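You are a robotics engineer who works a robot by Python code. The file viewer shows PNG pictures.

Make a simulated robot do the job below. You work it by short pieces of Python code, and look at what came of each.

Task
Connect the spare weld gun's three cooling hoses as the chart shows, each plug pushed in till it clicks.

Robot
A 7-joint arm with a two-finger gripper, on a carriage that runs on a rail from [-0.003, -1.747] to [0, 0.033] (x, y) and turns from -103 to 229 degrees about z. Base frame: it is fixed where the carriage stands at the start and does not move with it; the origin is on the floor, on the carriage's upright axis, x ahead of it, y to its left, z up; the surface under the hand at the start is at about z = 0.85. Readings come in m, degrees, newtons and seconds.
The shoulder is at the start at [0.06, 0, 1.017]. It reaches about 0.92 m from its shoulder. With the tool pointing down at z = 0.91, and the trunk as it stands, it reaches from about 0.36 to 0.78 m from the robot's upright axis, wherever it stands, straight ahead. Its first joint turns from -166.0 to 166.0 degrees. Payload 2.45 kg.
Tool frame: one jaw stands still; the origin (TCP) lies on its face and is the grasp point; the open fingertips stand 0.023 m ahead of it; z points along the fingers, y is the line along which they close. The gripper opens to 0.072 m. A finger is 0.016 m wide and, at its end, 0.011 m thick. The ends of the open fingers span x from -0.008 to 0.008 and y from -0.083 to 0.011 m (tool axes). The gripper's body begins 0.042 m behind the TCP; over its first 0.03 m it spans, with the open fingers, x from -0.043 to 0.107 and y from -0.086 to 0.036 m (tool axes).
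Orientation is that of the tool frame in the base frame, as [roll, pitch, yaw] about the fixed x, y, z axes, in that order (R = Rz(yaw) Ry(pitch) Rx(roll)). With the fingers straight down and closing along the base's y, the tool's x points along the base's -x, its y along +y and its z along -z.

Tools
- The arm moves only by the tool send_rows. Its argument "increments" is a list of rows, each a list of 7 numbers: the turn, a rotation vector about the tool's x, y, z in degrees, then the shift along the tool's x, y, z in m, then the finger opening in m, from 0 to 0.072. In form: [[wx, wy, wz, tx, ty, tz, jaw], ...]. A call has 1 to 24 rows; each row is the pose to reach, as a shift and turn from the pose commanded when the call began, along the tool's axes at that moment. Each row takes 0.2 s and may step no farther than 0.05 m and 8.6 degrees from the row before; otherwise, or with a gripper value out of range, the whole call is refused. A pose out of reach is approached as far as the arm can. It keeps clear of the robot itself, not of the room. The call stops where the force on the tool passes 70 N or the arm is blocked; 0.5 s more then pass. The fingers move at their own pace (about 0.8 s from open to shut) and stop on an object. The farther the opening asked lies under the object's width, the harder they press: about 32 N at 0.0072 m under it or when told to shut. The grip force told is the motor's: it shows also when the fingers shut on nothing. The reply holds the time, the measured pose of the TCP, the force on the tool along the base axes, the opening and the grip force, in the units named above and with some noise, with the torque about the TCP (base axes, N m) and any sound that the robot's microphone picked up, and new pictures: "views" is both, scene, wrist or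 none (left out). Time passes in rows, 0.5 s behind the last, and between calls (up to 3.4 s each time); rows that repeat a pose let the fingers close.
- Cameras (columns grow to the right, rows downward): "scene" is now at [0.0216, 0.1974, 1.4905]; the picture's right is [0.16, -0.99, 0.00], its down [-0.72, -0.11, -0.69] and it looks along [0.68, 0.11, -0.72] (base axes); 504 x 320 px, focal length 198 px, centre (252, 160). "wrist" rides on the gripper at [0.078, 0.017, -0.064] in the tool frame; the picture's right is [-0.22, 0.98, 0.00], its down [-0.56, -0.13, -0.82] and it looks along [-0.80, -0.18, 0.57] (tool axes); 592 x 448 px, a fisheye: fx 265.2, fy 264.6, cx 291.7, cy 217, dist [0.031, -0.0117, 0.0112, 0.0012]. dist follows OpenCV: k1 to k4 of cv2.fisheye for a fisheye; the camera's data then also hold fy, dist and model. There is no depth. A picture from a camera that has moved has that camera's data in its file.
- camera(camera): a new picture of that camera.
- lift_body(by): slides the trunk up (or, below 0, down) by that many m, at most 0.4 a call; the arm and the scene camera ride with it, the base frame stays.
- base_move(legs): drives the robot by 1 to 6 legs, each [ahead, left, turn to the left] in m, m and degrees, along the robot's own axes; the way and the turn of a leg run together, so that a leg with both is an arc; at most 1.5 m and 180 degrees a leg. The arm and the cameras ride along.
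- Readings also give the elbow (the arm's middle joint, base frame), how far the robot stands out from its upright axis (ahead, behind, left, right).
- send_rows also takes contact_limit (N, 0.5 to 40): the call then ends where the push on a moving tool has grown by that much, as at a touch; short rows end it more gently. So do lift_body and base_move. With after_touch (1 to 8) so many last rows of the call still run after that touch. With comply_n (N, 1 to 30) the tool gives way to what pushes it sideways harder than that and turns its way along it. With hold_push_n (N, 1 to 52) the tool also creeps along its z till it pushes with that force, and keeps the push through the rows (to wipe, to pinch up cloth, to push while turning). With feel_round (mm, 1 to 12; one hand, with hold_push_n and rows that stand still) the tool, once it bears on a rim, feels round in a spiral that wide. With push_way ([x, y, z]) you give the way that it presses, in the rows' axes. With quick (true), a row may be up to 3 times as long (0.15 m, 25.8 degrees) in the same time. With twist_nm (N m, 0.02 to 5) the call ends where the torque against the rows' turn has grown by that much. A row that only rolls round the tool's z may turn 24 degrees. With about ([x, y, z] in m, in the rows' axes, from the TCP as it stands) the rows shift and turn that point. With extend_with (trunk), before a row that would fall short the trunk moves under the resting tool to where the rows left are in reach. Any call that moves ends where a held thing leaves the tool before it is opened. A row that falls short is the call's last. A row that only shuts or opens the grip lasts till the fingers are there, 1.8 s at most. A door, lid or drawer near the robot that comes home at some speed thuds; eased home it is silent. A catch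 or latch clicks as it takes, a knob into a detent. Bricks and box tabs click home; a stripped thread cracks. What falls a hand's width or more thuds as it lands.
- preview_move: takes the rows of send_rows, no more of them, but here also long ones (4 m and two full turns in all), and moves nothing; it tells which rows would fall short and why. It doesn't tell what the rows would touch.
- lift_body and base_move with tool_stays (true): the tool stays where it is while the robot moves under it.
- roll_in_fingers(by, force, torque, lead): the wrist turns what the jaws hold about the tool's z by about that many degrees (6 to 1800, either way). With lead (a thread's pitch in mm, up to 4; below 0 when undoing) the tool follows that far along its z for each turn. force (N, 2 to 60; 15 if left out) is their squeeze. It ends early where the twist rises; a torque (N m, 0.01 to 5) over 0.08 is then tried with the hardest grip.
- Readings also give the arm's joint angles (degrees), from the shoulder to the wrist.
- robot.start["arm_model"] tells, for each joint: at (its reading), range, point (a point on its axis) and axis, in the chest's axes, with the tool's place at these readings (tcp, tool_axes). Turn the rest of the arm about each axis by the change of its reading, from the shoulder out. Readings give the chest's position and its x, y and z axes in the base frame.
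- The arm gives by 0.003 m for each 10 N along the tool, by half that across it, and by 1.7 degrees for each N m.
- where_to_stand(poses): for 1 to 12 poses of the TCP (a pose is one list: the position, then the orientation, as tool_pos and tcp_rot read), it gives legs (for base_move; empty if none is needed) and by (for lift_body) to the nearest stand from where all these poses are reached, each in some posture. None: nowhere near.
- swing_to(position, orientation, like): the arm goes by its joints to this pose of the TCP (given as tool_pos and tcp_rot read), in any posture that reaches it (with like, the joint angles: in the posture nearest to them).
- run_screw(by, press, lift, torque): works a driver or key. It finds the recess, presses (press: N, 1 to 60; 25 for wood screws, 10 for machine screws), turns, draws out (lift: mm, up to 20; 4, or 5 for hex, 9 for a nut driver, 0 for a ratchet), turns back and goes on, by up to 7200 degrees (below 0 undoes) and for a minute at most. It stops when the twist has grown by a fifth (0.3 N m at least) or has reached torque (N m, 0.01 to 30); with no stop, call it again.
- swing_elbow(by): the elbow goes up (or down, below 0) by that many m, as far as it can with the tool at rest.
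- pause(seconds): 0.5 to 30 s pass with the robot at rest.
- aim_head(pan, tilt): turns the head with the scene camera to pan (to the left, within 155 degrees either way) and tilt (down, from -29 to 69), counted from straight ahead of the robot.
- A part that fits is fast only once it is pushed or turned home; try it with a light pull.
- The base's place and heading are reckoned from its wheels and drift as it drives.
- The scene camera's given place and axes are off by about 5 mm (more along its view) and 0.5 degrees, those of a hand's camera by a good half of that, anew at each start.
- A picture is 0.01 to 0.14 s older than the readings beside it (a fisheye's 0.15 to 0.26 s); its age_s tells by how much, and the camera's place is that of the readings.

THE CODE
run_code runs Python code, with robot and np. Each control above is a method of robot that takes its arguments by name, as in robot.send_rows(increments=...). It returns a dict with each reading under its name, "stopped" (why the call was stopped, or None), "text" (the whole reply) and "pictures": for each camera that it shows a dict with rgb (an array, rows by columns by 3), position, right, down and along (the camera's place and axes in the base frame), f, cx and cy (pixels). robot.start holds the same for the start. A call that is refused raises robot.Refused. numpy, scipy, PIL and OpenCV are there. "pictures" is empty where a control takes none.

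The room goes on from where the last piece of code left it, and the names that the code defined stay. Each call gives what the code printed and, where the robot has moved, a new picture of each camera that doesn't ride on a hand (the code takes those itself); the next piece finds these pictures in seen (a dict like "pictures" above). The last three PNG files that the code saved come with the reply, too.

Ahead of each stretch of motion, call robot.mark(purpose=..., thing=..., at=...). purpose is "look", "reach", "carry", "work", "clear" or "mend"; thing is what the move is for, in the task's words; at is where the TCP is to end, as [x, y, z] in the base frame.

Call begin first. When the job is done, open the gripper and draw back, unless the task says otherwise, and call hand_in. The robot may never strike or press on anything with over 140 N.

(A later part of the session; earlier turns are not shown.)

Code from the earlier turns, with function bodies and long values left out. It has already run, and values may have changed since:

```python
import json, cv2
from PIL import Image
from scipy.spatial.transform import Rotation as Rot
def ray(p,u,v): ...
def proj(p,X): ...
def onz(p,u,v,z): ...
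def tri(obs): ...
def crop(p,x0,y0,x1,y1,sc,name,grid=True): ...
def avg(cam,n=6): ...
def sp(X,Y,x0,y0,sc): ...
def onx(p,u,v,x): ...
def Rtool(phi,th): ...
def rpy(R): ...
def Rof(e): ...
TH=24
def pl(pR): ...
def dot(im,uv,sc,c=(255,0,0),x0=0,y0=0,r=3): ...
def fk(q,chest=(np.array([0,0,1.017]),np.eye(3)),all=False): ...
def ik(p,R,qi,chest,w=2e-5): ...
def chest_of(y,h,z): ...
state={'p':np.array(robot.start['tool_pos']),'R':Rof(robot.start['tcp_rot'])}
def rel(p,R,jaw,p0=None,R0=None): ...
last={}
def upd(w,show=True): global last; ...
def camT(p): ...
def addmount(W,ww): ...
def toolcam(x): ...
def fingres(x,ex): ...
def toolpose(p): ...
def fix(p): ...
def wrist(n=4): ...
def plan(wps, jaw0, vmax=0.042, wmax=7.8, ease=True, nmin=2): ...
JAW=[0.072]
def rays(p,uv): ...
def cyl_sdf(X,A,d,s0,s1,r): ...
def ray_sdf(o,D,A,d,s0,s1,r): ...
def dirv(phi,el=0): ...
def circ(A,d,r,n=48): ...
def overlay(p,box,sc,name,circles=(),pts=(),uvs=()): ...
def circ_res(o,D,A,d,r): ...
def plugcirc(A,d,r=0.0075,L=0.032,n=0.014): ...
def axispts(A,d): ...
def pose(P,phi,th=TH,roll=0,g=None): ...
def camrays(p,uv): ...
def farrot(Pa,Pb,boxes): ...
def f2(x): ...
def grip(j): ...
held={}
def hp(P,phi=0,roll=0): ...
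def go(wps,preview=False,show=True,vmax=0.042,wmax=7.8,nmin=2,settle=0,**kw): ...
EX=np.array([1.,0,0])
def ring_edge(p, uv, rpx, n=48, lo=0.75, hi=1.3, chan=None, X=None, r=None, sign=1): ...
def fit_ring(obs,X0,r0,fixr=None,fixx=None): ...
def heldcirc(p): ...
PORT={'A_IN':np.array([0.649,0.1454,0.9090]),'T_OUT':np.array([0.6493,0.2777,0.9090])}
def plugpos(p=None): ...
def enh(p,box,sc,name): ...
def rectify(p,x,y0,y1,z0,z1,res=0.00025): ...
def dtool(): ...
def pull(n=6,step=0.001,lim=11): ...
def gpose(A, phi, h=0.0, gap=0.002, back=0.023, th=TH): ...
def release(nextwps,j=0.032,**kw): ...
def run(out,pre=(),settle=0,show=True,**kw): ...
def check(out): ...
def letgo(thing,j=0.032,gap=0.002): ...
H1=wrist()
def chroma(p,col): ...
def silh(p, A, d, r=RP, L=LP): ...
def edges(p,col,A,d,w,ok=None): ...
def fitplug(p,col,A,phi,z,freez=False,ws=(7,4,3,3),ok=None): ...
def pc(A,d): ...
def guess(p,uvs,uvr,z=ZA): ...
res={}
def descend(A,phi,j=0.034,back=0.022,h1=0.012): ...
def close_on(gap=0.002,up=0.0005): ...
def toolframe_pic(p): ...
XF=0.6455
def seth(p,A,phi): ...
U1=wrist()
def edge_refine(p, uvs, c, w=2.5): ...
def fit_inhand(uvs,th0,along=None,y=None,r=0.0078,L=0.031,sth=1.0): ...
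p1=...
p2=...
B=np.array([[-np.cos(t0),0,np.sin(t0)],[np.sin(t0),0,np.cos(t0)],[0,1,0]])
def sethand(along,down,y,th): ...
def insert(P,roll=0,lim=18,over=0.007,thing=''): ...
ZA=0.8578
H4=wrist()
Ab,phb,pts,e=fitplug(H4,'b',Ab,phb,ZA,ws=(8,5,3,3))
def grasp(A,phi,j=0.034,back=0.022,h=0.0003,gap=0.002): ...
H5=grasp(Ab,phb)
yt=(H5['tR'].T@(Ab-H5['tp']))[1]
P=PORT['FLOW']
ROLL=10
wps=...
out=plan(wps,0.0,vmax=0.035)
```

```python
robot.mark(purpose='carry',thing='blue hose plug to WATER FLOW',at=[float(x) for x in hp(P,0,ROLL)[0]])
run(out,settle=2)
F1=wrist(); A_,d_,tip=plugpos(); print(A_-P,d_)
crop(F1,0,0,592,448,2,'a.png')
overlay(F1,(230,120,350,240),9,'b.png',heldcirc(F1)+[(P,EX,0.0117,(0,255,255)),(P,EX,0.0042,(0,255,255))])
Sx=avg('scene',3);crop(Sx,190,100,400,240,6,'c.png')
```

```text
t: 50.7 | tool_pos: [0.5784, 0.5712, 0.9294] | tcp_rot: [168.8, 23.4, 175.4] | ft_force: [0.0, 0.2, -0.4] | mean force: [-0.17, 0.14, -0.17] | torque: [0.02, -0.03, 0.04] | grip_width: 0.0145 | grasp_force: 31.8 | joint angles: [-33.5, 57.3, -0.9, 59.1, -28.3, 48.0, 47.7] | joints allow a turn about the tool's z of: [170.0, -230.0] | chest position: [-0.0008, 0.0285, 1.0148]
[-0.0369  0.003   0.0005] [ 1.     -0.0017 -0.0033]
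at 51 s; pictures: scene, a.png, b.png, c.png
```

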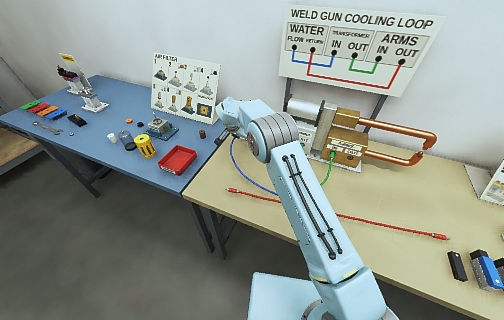

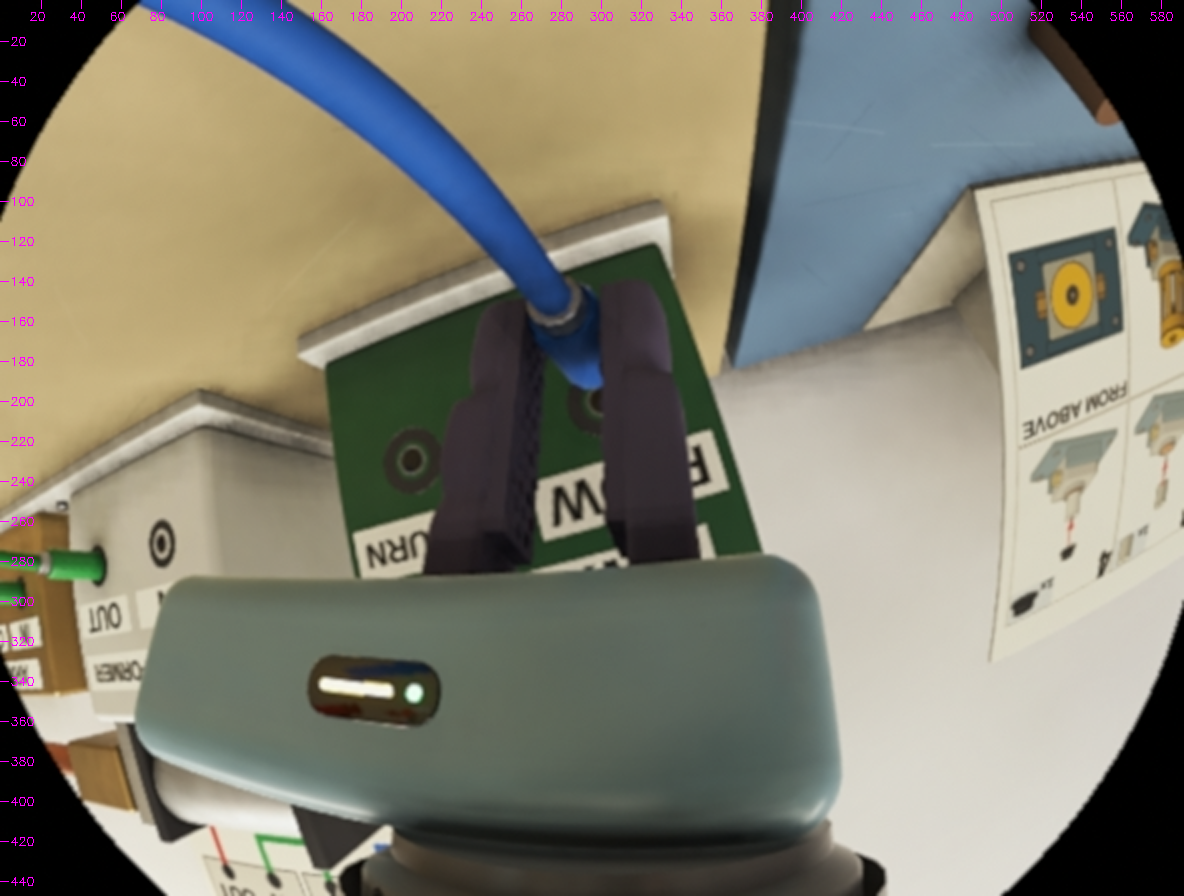

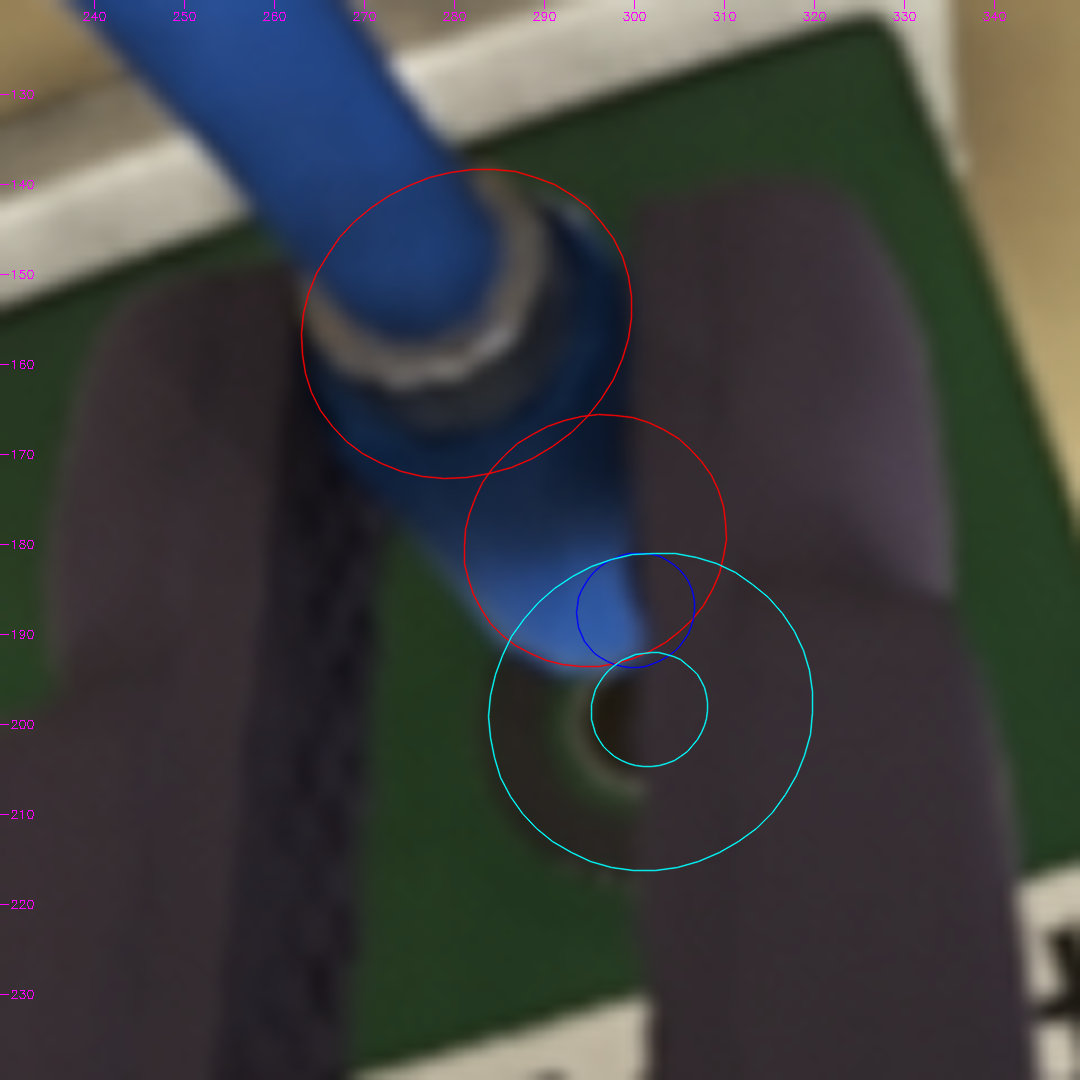

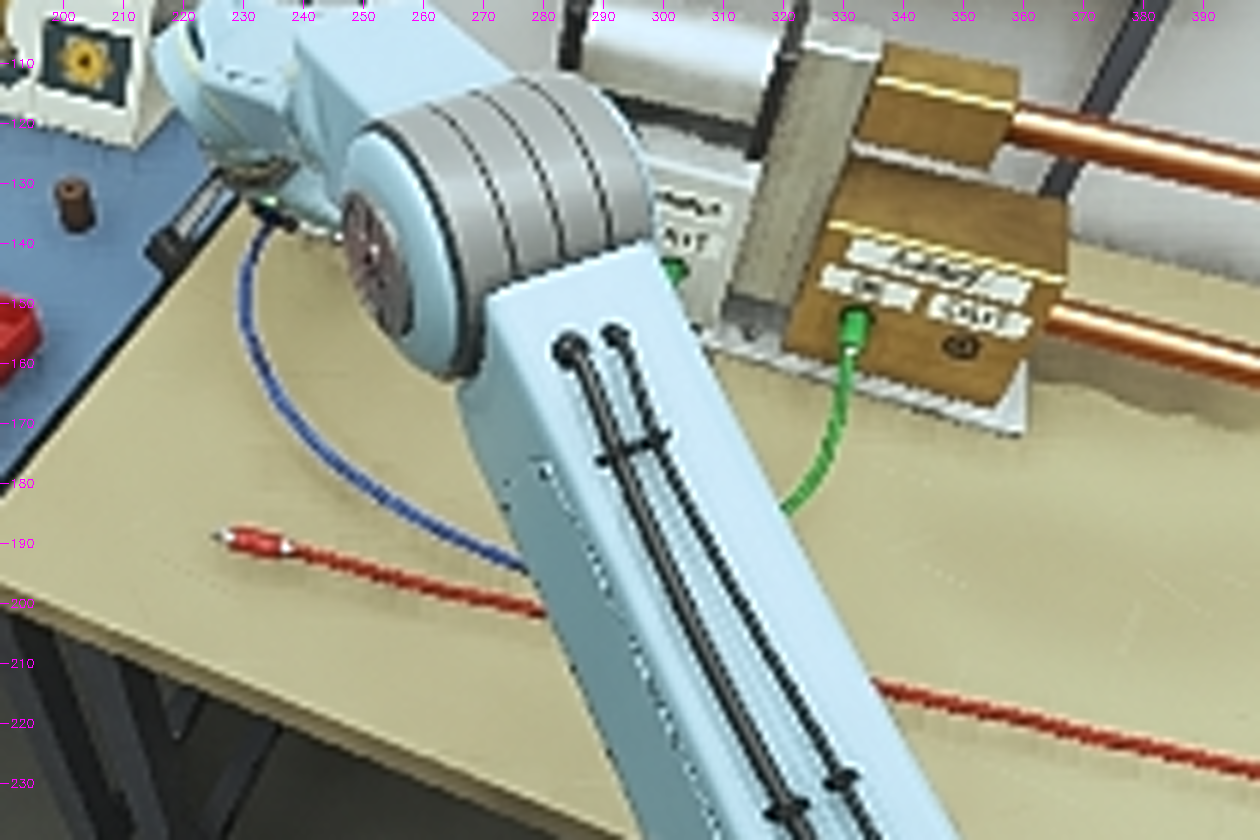

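```python
def greenpic(p):
    q=dict(p); im=p['rgb'].astype(float); g=np.clip((im[...,1]-im[...,0])*5+100,0,255); q['rgb']=np.dstack([g]*3).astype(np.uint8); return q
Fg=greenpic(F1)
eR=ring_edge(Fg,None,None,n=72,X=PORT['RET'],r=0.0117,lo=0.72,hi=1.3); eR=eR[eR[:,0]<216]
print('RET',fit_ring([(F1,eR)],PORT['RET'],0.012,fixx=XF),fit_ring([(F1,eR)],PORT['RET'],0.012,fixr=0.01168))
eF=ring_edge(Fg,None,None,n=96,X=P,r=0.0117,lo=0.8,hi=1.25); eF=eF[(eF[:,0]<298)&(eF[:,1]>196)]; print('FLOW',fit_ring([(F1,eF)],P,0.012,fixx=XF,fixr=0.01168))
e_=ring_edge(F1,None,None,X=PORT['T_IN'],r=0.0117,lo=0.6,hi=1.6); print('T_IN',fit_ring([(F1,e_)],PORT['T_IN'],0.012,fixx=XF))
p3=edge_refine(F1,[(275,180),(279,185),(283,189.5),(288,193),(293,194.8),(298,194.3)],[(-1,1)]*3+[(-.5,1),(0,1),(.2,1)])
print(fit_inhand(p3,23.9,along=(0.030,0.001),r=0.0076,sth=0.5)); print('model',B@held['A'])
print('2nd green, same method',fit_inhand(p2[:6],24.1,along=(0.0262,0.001),r=0.0076,sth=0.5))
print('1st green, same method',fit_inhand(p1[:6],23.9,along=(0.033,0.001),r=0.0076,sth=0.5))
Fb=dict(F1);Fb['rgb']=np.clip(F1['rgb'].astype(float)*2,0,255).astype(np.uint8)
overlay(Fb,(180,130,330,260),8,'a.png',uvs=np.vstack([eR,eF,p3]))
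```

```text
RET (array([0.6455, 0.4954, 0.911 , 0.012 ]), np.float64(0.15760312322573614)) (array([0.6415, 0.4975, 0.9121, 0.0117]), np.float64(0.1526498758957469))
FLOW (array([0.6455, 0.5652, 0.9113, 0.0117]), np.float64(0.22998565795713782))
T_IN (array([0.6455, 0.3444, 0.9108, 0.0116]), np.float64(0.08111755676106294))
(array([ 0.0299,  0.0175, -0.0076, 23.9877]), array([-0.0202, -0.0076,  0.0281]), array([ 0.3,  0.6, -0. , -1.3, -0.2,  0.7,  0.2, -0.1]))
model [ 0.0302  0.0178 -0.0075]
2nd green, same method (array([ 0.0262,  0.0167, -0.0075, 24.3104]), array([-0.0171, -0.0075,  0.0259]), array([ 0.9, -0. , -1.7,  0.6,  0.6, -0.7,  0.4, -0. ]))
1st green, same method (array([ 0.033 ,  0.017 , -0.008 , 23.0799]), array([-0.0232, -0.008 ,  0.029 ]), array([-2.1, -1.2,  2.5,  1.1,  0. , -0.7, -1.6, -0. ]))
at 51 s; pictures: a.png
```

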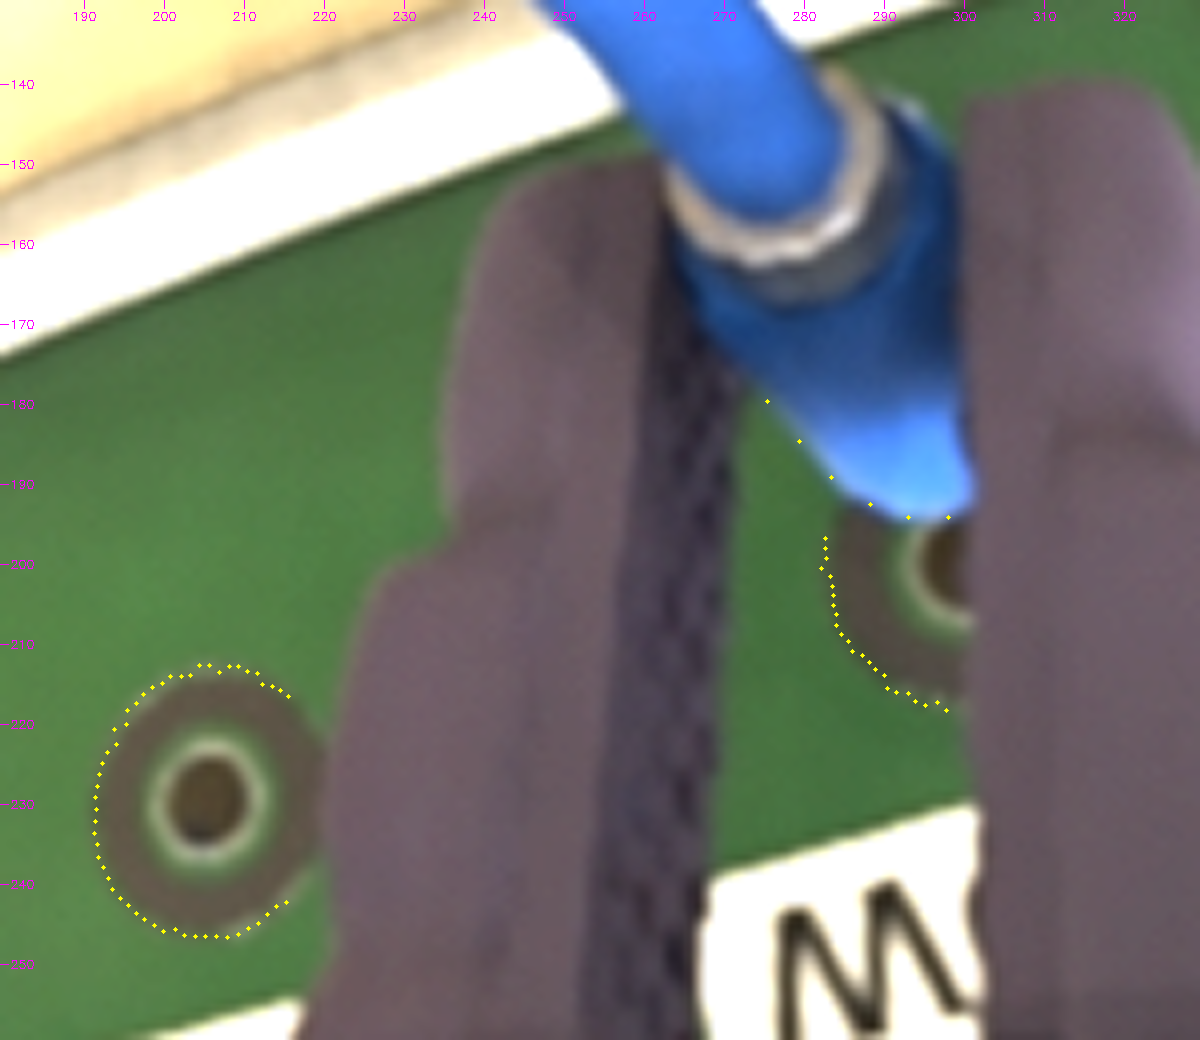

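```python
sethand(0.030,0.0178,-0.0079,23.9)
PORT['FLOW']=np.array([XF,0.5654,0.9110]);PORT['RET']=np.array([XF,0.4954,0.9110]);P=PORT['FLOW']
def insert(P,roll=0,lim=18,over=0.007,thing=''):
    robot.mark(purpose='work',thing=thing,at=[float(x) for x in hp(P,0,roll)[0]])
    A_,d_,_=plugpos(); x0=A_[0]-P[0]
    Rw=hp(P,0,roll)[1]; R=state['R'] if np.degrees(Rot.from_matrix(Rw.T@state['R']).magnitude())<0.8 else Rw
    n=max(2,int(np.ceil((-0.019-x0)/0.0048)))
    xs=list(np.linspace(x0,-0.019,n+1)[1:-1])+list(np.arange(-0.019,over+1e-6,0.0026))
    out=[]
    for i,x in enumerate(xs):
        off=(A_-P)*[0,1,1]*(0.45 if i==0 else 0)
        out.append((P+off+[x,0,0]-R@held['A'],R,0.0))
    return run(out,contact_limit=lim)
w=insert(P,ROLL,thing='blue hose plug into WATER FLOW')
F2=wrist(); A_,d_,tip=plugpos(); print('shoulder-port',A_-P,d_)
Fb=dict(F2);Fb['rgb']=np.clip(F2['rgb'].astype(float)*2,0,255).astype(np.uint8)
overlay(Fb,(230,120,350,240),8,'a.png',heldcirc(F2)+[(P,EX,0.012,(0,255,255))])
```

```text
t: 54.3 | tool_pos: [0.6162, 0.5701, 0.9309] | tcp_rot: [168.9, 22.7, 175.5] | ft_force: [-4.6, 1.3, 0.8] | torque: [-0.04, 0.02, 0.06] | grip_width: 0.0145 | grasp_force: 31.5 | joint angles: [-30.4, 62.3, 0.4, 47.9, -28.2, 55.2, 40.4] | joints allow a turn about the tool's z of: [170.0, -220.0] | chest position: [-0.0011, 0.0285, 1.0149] | heard: snap | stopped in row 14: the force on the tool changed by as much as was asked; the commanded pose now lies on the row's line, as far along as the tool got
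STOPPED stopped in row 14: the force on the tool changed by as much as was asked; the commanded pose now lies on the row's line, as far along as the tool got
shoulder-port [ 0.0001 -0.0002  0.0006] [ 0.9999 -0.0021 -0.0148]
at 54 s; pictures: scene, a.png
```

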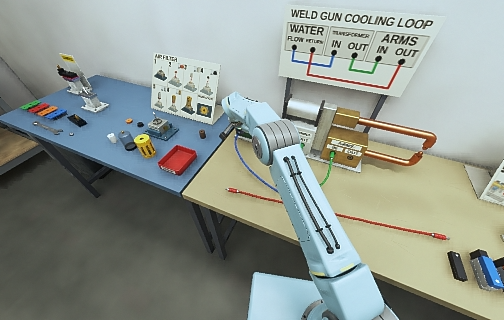

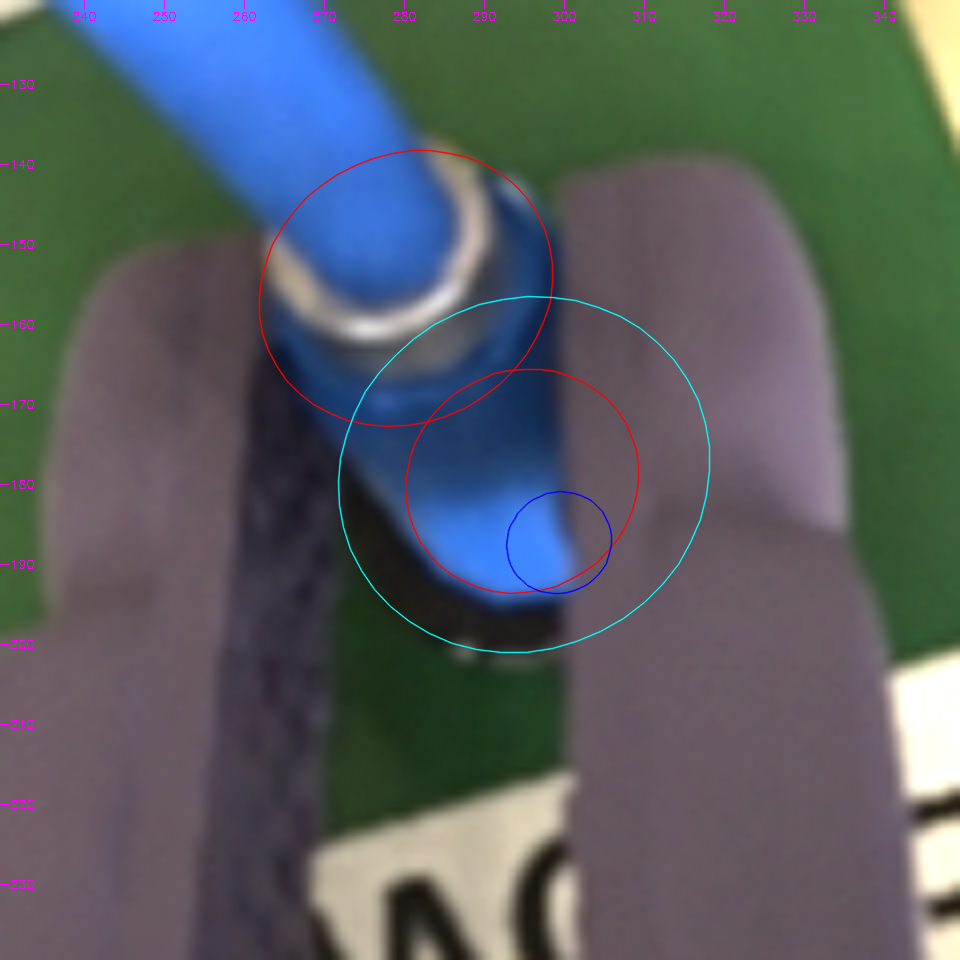

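```python
w=pull()
F3=wrist(); print('moved',F3['tp']-F2['tp'],'seated',B@(F3['tR'].T@(P-F3['tp'])))
Sx=avg('scene',3);crop(Sx,200,120,360,230,8,'a.png')
```

```text
t: 56.2 | tool_pos: [0.6151, 0.5696, 0.9293] | tcp_rot: [168.8, 24.0, 176.2] | ft_force: [1.8, 2.2, 0.0] | torque: [0.02, -0.04, 0.1] | grip_width: 0.0145 | grasp_force: 31.7 | joint angles: [-30.7, 61.5, 0.1, 50.0, -28.4, 52.5, 41.4] | joints allow a turn about the tool's z of: [170.0, -220.0] | chest position: [-0.0007, 0.0285, 1.0149] | stopped in row 6: the force on the tool changed by as much as was asked; the commanded pose now lies on the row's line, as far along as the tool got
moved [-0.0006 -0.0011 -0.0014] seated [ 0.0301  0.0177 -0.0071]
at 56 s; pictures: scene, a.png
```

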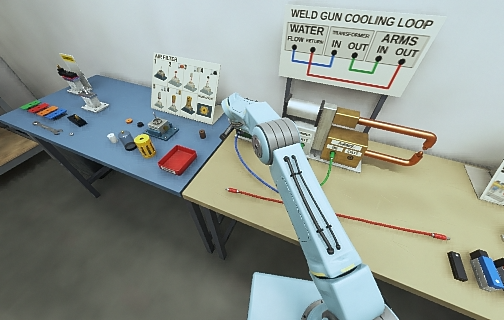

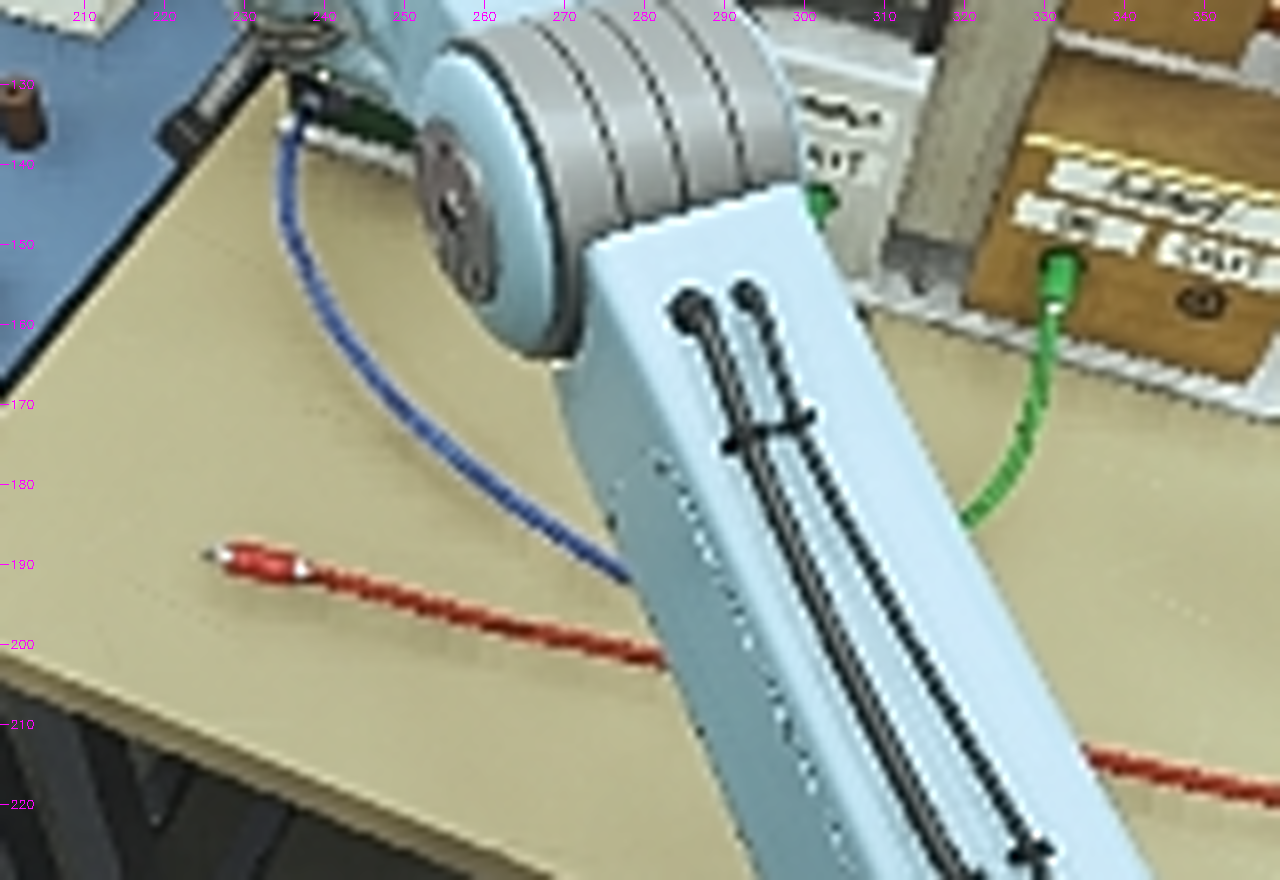

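```python
tr=[((297,118),0.911),((285,200),0.905),((310,280),0.895),((380,390),0.878),((470,470),0.864),((560,535),0.857),((628,575),0.856)]
pts=np.array([onz(Sx,*sp(*uv,200,120,8),z) for uv,z in tr])+[-0.003,-0.012,0]; print(pts)
Lv=np.linalg.norm(np.diff(pts,axis=0),axis=1).sum()+np.linalg.norm(pts[0]-P); dd=pts[-1]-pts[-2];dd/=np.linalg.norm(dd)
Ae=pts[-1]+dd*(0.55-Lv); print(Lv,Ae,np.degrees(np.arctan2(dd[1],dd[0])))
letgo('blue hose plug in WATER FLOW')
Ae=np.array([0.395,Ae[1],ZA]); phe=-93
wps=[(*pose([0.55,0.52,0.99],-15,TH,7),0.032),(*pose([0.45,0.33,0.985],-60),0.030),(*gpose(Ae,phe,0.085,back=0.022),0.028)]
out=plan(wps,JAW[0]); check(out)
robot.mark(purpose='reach',thing='blue hose, free plug',at=[float(x) for x in gpose(Ae,phe)[0]])
run(out,settle=2)
H7=wrist(); crop(H7,0,0,592,448,2,'a.png')
Sx=avg('scene',3);crop(Sx,200,100,400,240,6,'b.png')
```

```text
[[0.5905 0.5677 0.911 ]
 [0.5308 0.5452 0.905 ]
 [0.4893 0.5095 0.895 ]
 [0.4473 0.4493 0.878 ]
 [0.4283 0.391  0.864 ]
 [0.414  0.3372 0.857 ]
 [0.4059 0.2993 0.856 ]]
0.407902623421724 [0.376  0.1604 0.8523] -102.1407898152192
t: 57.7 | tool_pos: [0.5963, 0.5633, 0.9699] | tcp_rot: [169.1, 23.5, 175.7] | ft_force: [0.4, 0.1, -0.7] | torque: [0.01, 0.02, 0.01] | grip_width: 0.0323 | grasp_force: 0.1 | joint angles: [-31.7, 56.0, -0.5, 54.2, -28.5, 54.8, 41.5] | joints allow a turn about the tool's z of: [170.0, -220.0] | chest position: [-0.0006, 0.0285, 1.0148]
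13 every row is in reach
[0.581 0.555 0.985] [-34.  53.  -3.  58. -29.  55.  46.] 0.0
[0.497 0.452 1.007] [-45.  39. -17.  83. -32.  62.  75.] 0.0
[0.441 0.309 0.999] [-48.  30. -27. 105. -30.  65.  96.] 0.0
[0.406 0.189 0.96 ] [-44.  27. -34. 121. -23.  56. 111.] 0.0
t: 60.7 | tool_pos: [0.4022, 0.1917, 0.9617] | tcp_rot: [-179.7, 24.2, 86.5] | ft_force: [0.7, -0.2, -0.7] | mean force: [0.08, -0.16, -0.28] | torque: [-0.04, 0.0, -0.01] | grip_width: 0.0289 | grasp_force: 0.0 | joint angles: [-44.7, 27.3, -34.7, 121.8, -22.2, 56.1, 110.5] | joints allow a turn about the tool's z of: [210.0, -310.0] | chest position: [-0.0008, 0.0285, 1.0149]
at 61 s; pictures: scene, a.png, b.png
```

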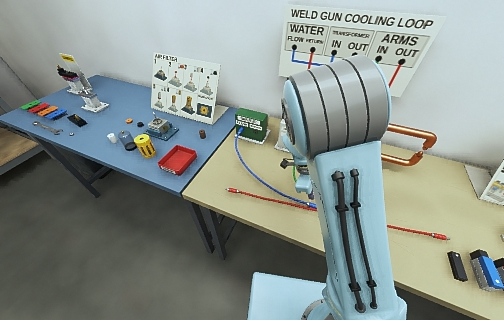

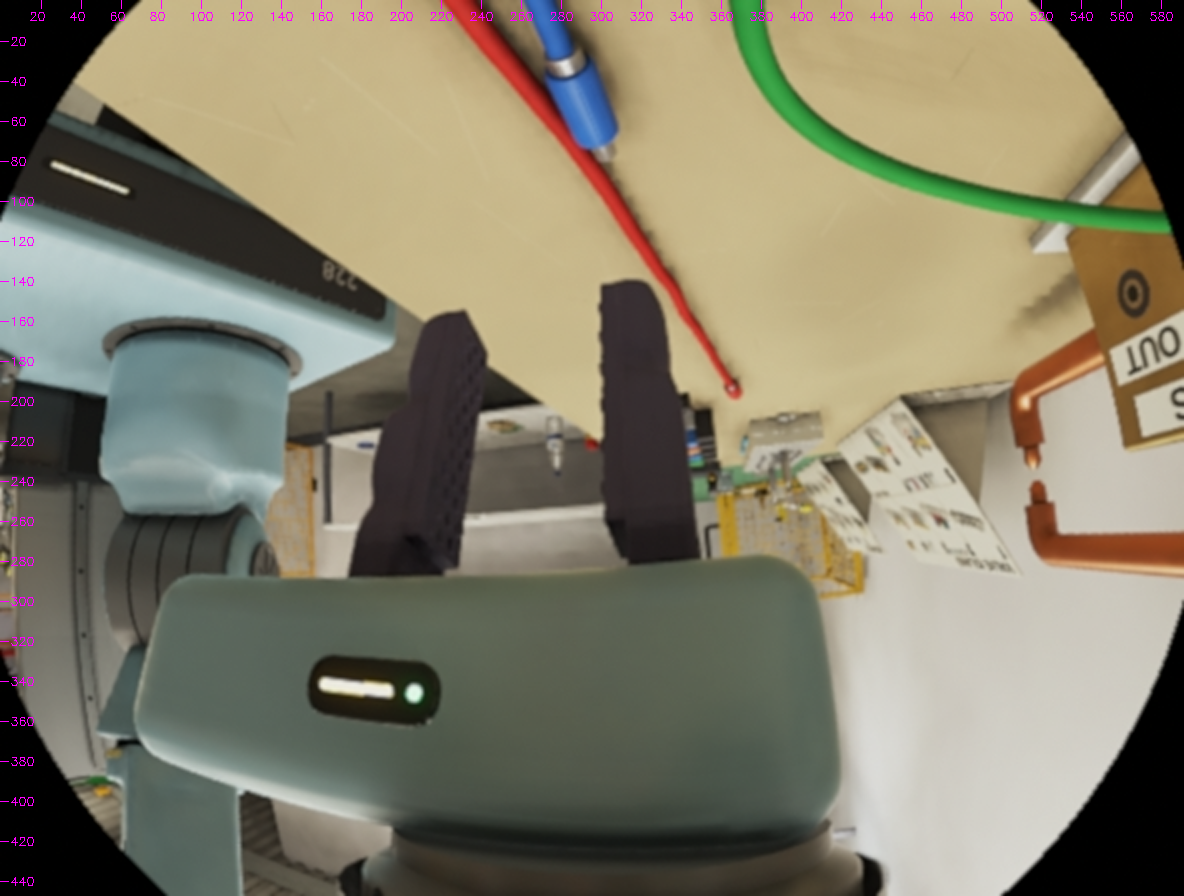

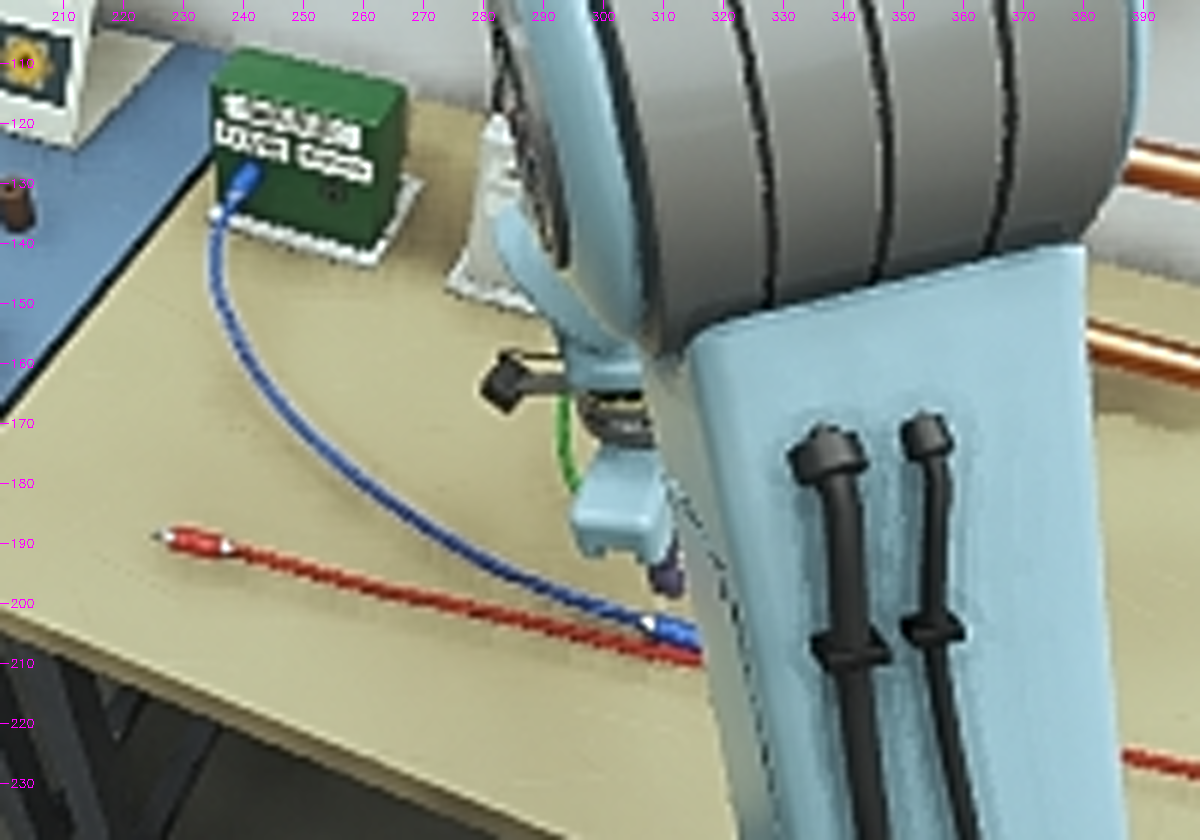

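```python
A0,ph0=guess(H7,(298,66),(283,29),ZA)
Ab2,phb2,pts,e=fitplug(H7,'b',A0,ph0,ZA,ws=(4,3,3)); print(Ab2,phb2,e)
overlay(H7,(220,0,400,130),7,'a.png',pc(Ab2,dirv(phb2)),uvs=pts)
def topview(p,z,x0,x1,y0,y1,res=0.0002):
    xs=np.arange(x1,x0,-res);ys=np.arange(y1,y0,-res);Y,Xx=np.meshgrid(ys,xs)
    X=np.stack([Xx,Y,np.full_like(Y,z)],-1)-p['position']
    c=np.stack([X@p['right'],X@p['down'],X@p['along']],-1);r=np.hypot(c[...,0],c[...,1]);th=np.arctan2(r,c[...,2]);k=p['dist']
    td=th*(1+k[0]*th**2+k[1]*th**4+k[2]*th**6+k[3]*th**8)
    im=cv2.remap(p['rgb'],(p['cx']+p['f']*td*c[...,0]/r).astype(np.float32),(p['cy']+p['fy']*td*c[...,1]/r).astype(np.float32),cv2.INTER_CUBIC)
    for x in np.arange(np.ceil(x0*100)/100,x1,0.01): cv2.putText(im,'%.2f'%x,(12,int((x1-x)/res)+4),0,0.4,(255,0,255),1);cv2.line(im,(0,int((x1-x)/res)),(10,int((x1-x)/res)),(255,0,255),1)
    for y in np.arange(np.ceil(y0*100)/100,y1,0.01): cv2.putText(im,'%.2f'%y,(int((y1-y)/res)-14,22),0,0.4,(255,0,255),1);cv2.line(im,(int((y1-y)/res),0),(int((y1-y)/res),10),(255,0,255),1)
    return im
Image.fromarray(topview(H7,0.8555,0.35,0.48,0.08,0.28)).save('b.png')
# red hose centre line
cr=chroma(H7,'r'); red=[]
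for v in range(4,130,8):
    u=np.where(cr[v,200:345]>0.3)[0]+200
    if len(u): X=onz(H7,u.mean(),v,0.8548); red.append(X); w_=X-Ab2; print(v,X,'along %.4f side %.4f'%(w_@dirv(phb2),w_@dirv(phb2+90)),len(u))
# green loop: rays of the hand camera against the scene camera's outline
Sg=seen['scene']
for uv in [(373,10),(381,40),(400,63),(440,85),(480,99),(540,107)]:
    o_,d_=ray(H7,*uv); print(uv,[ (o_+d_*(z-o_[2])/d_[2]).round(3) for z in (0.87,0.885,0.90)])
```

```text
[0.3986 0.1504 0.8578] -88.18596727899751 0.14188912081695634
4 [0.3785 0.2103 0.8548] along -0.0605 side -0.0182 18
12 [0.3792 0.2039 0.8548] along -0.0541 side -0.0177 16
20 [0.38   0.1972 0.8548] along -0.0473 side -0.0172 16
28 [0.3813 0.1899 0.8548] along -0.0401 side -0.0160 16
36 [0.3825 0.1825 0.8548] along -0.0326 side -0.0151 15
44 [0.3841 0.1745 0.8548] along -0.0245 side -0.0137 15
52 [0.385  0.1664 0.8548] along -0.0164 side -0.0131 12
60 [0.3859 0.1579 0.8548] along -0.0078 side -0.0124 11
68 [0.387  0.1488 0.8548] along 0.0013 side -0.0117 8
76 [0.3899 0.1384 0.8548] along 0.0117 side -0.0091 10
84 [0.392  0.1277 0.8548] along 0.0225 side -0.0074 11
92 [0.3936 0.1164 0.8548] along 0.0339 side -0.0061 10
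100 [0.3949 0.1042 0.8548] along 0.0460 side -0.0051 10
108 [0.3969 0.0909 0.8548] along 0.0594 side -0.0036 9
116 [0.3983 0.0765 0.8548] along 0.0738 side -0.0026 8
124 [0.4013 0.0601 0.8548] along 0.0903 side -0.0002 8
(373, 10) [array([0.448, 0.195, 0.87 ]), array([0.445, 0.207, 0.885]), array([0.442, 0.219, 0.9  ])]
(381, 40) [array([0.452, 0.173, 0.87 ]), array([0.449, 0.187, 0.885]), array([0.445, 0.201, 0.9  ])]
(400, 63) [array([0.465, 0.15 , 0.87 ]), array([0.46 , 0.167, 0.885]), array([0.454, 0.184, 0.9  ])]
(440, 85) [array([0.5  , 0.121, 0.87 ]), array([0.49 , 0.142, 0.885]), array([0.48 , 0.163, 0.9  ])]
(480, 99) [array([0.544, 0.097, 0.87 ]), array([0.529, 0.121, 0.885]), array([0.513, 0.145, 0.9  ])]
(540, 107) [array([0.624, 0.079, 0.87 ]), array([0.599, 0.105, 0.885]), array([0.573, 0.132, 0.9  ])]
at 61 s; pictures: a.png, b.png
```

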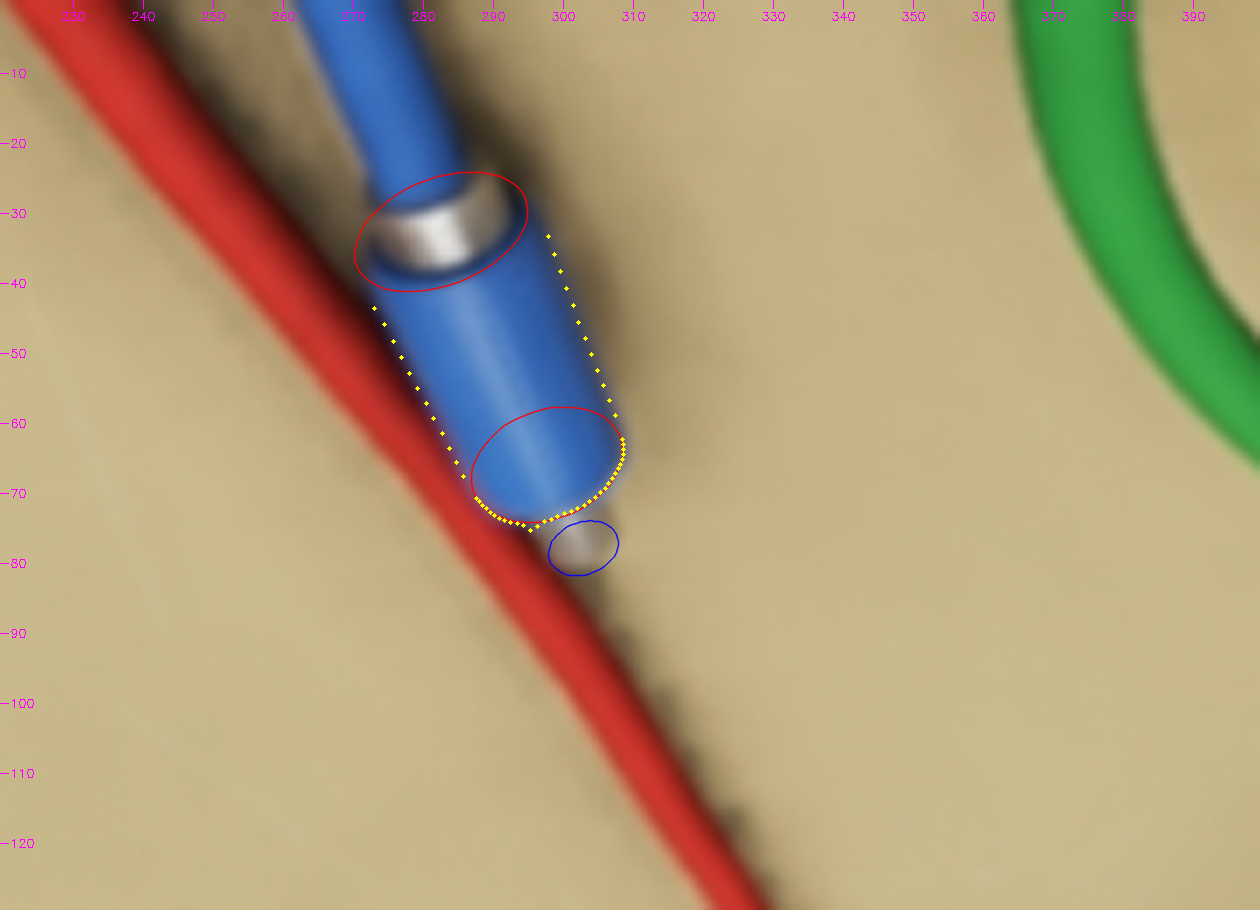

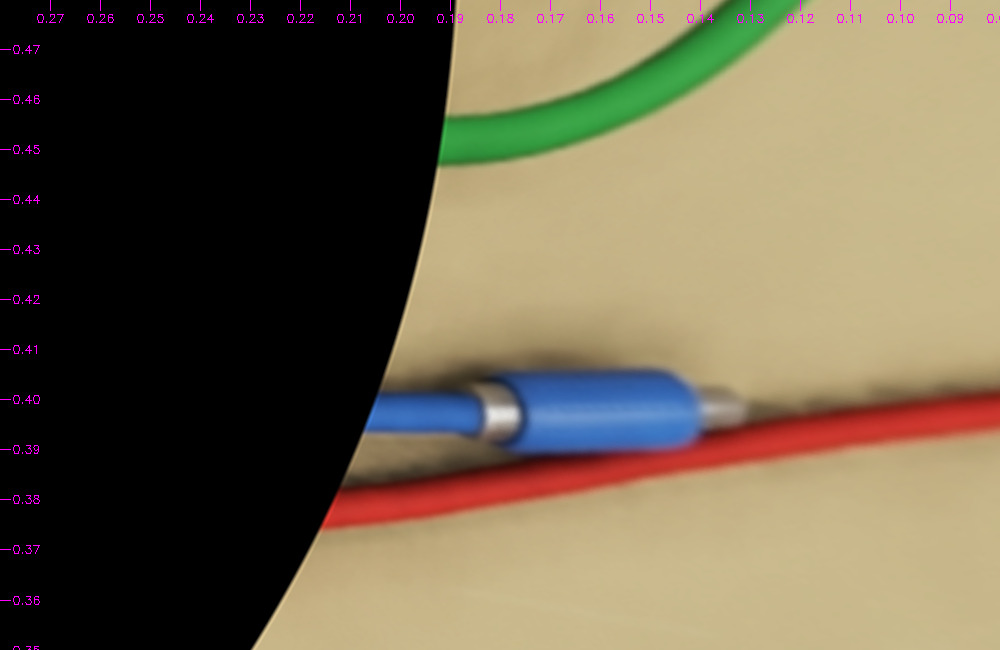

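```python
dv=dirv(phb2); sv=dirv(phb2+90)
def fpose(along,side,phi,h):
    # pose by the fixed finger's face at the plug's height
    return pose(Ab2+dv*along+sv*side+[0,0,h],phi,TH,0,np.array([0,0,0.0185]))
wps=[(*fpose(0.030,0.016,-80,0.030),0.004),(*fpose(0.033,0.016,-79,0.001),0.004)]
out=plan(wps,JAW[0],vmax=0.018)
sweep=[(*fpose(0.033,0.016-0.004*k/5,-79,0.001),0.004+0.0048*k) for k in range(1,6)]
check(out+sweep)
run(out)
print('tip low',(state['p']+state['R']@[0.008,0,0.023])[2])
H8=wrist(2); crop(H8,180,60,400,260,5,'a.png')
```

```text
13 every row is in reach
[0.405 0.182 0.958] [-44.  27. -35. 123. -22.  54. 109.] 0.0
[0.414 0.13  0.912] [-37.  31. -34. 130. -23.  35. 106.] 0.0
[0.413 0.125 0.876] [-35.  36. -32. 132. -21.  26. 108.] 0.0
[0.41  0.125 0.876] [-35.  36. -32. 132. -21.  26. 108.] 0.0
t: 63.2 | tool_pos: [0.4147, 0.125, 0.8763] | tcp_rot: [-179.7, 24.6, 101.5] | ft_force: [0.0, -1.2, -0.3] | torque: [-0.01, 0.01, -0.01] | grip_width: 0.0037 | grasp_force: 0.0 | joint angles: [-34.7, 35.7, -31.8, 131.6, -22.6, 26.4, 109.0] | joints allow a turn about the tool's z of: [200.0, -320.0] | chest position: [-0.0007, 0.0285, 1.0146]
tip low 0.8520576098162573
at 63 s; pictures: scene, a.png
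```

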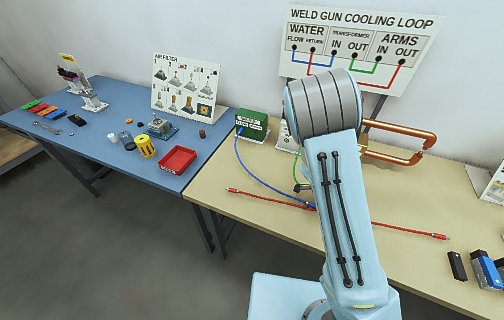

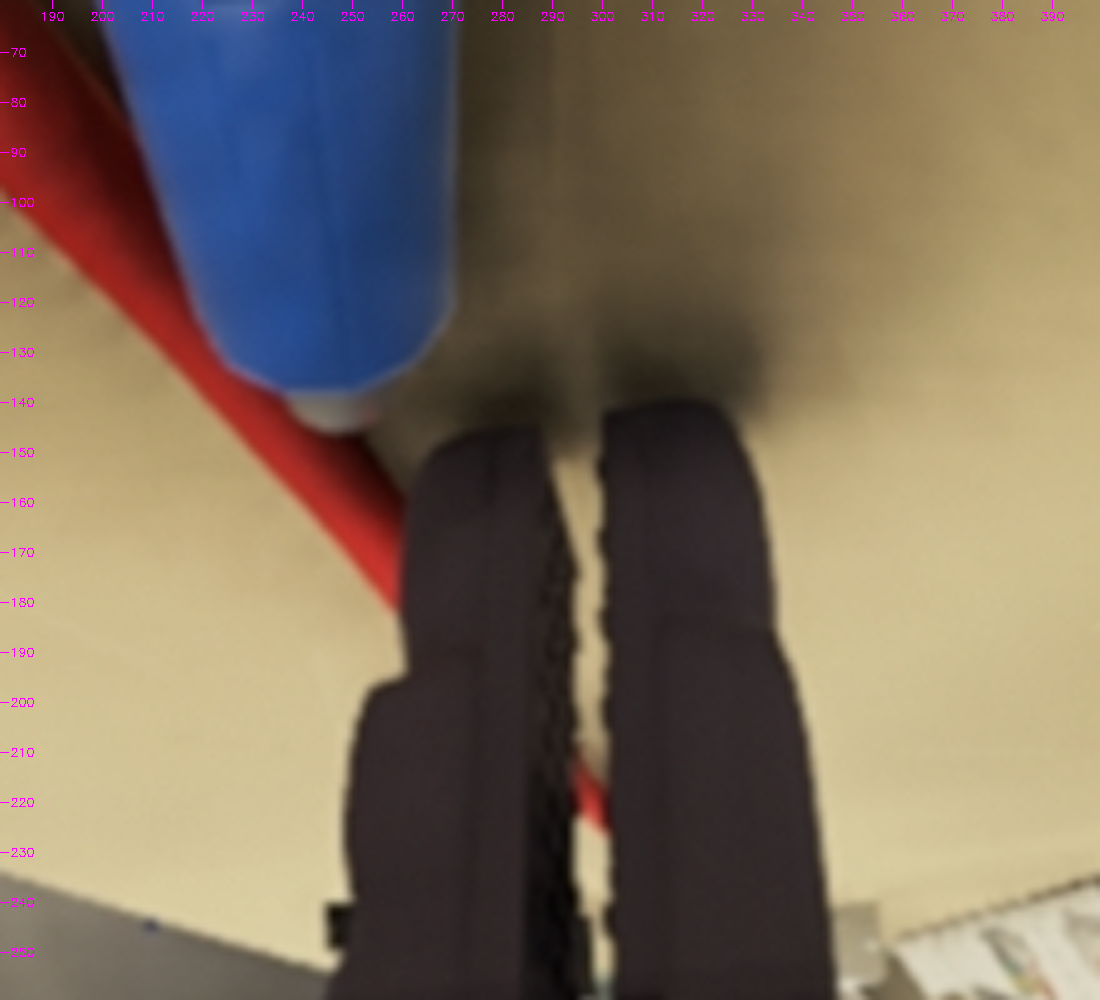

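```python
robot.mark(purpose='work',thing='red hose, eased away from the blue plug',at=[float(x) for x in sweep[-1][0]])
R_=state['R']; p_=state['p']
sweep=[(p_+[0,0,-0.0012]-sv*0.004*k/5,R_,0.004+0.0050*k) for k in range(1,6)]
run(sweep,settle=1)
H9=wrist(3); print('tip low',(state['p']+state['R']@[0.008,0,0.023])[2])
overlay(H9,(100,0,400,260),4,'a.png',pc(Ab2,dv))
```

```text
t: 64.7 | tool_pos: [0.4107, 0.1242, 0.876] | tcp_rot: [-179.7, 24.5, 101.4] | ft_force: [1.1, 0.2, 2.4] | torque: [0.01, 0.05, -0.01] | grip_width: 0.0282 | grasp_force: 0.0 | joint angles: [-35.0, 35.6, -32.1, 132.4, -22.5, 25.7, 109.4] | joints allow a turn about the tool's z of: [200.0, -320.0] | chest position: [-0.0008, 0.0284, 1.0147]
tip low 0.8510981119781644
at 65 s; pictures: scene, a.png
```

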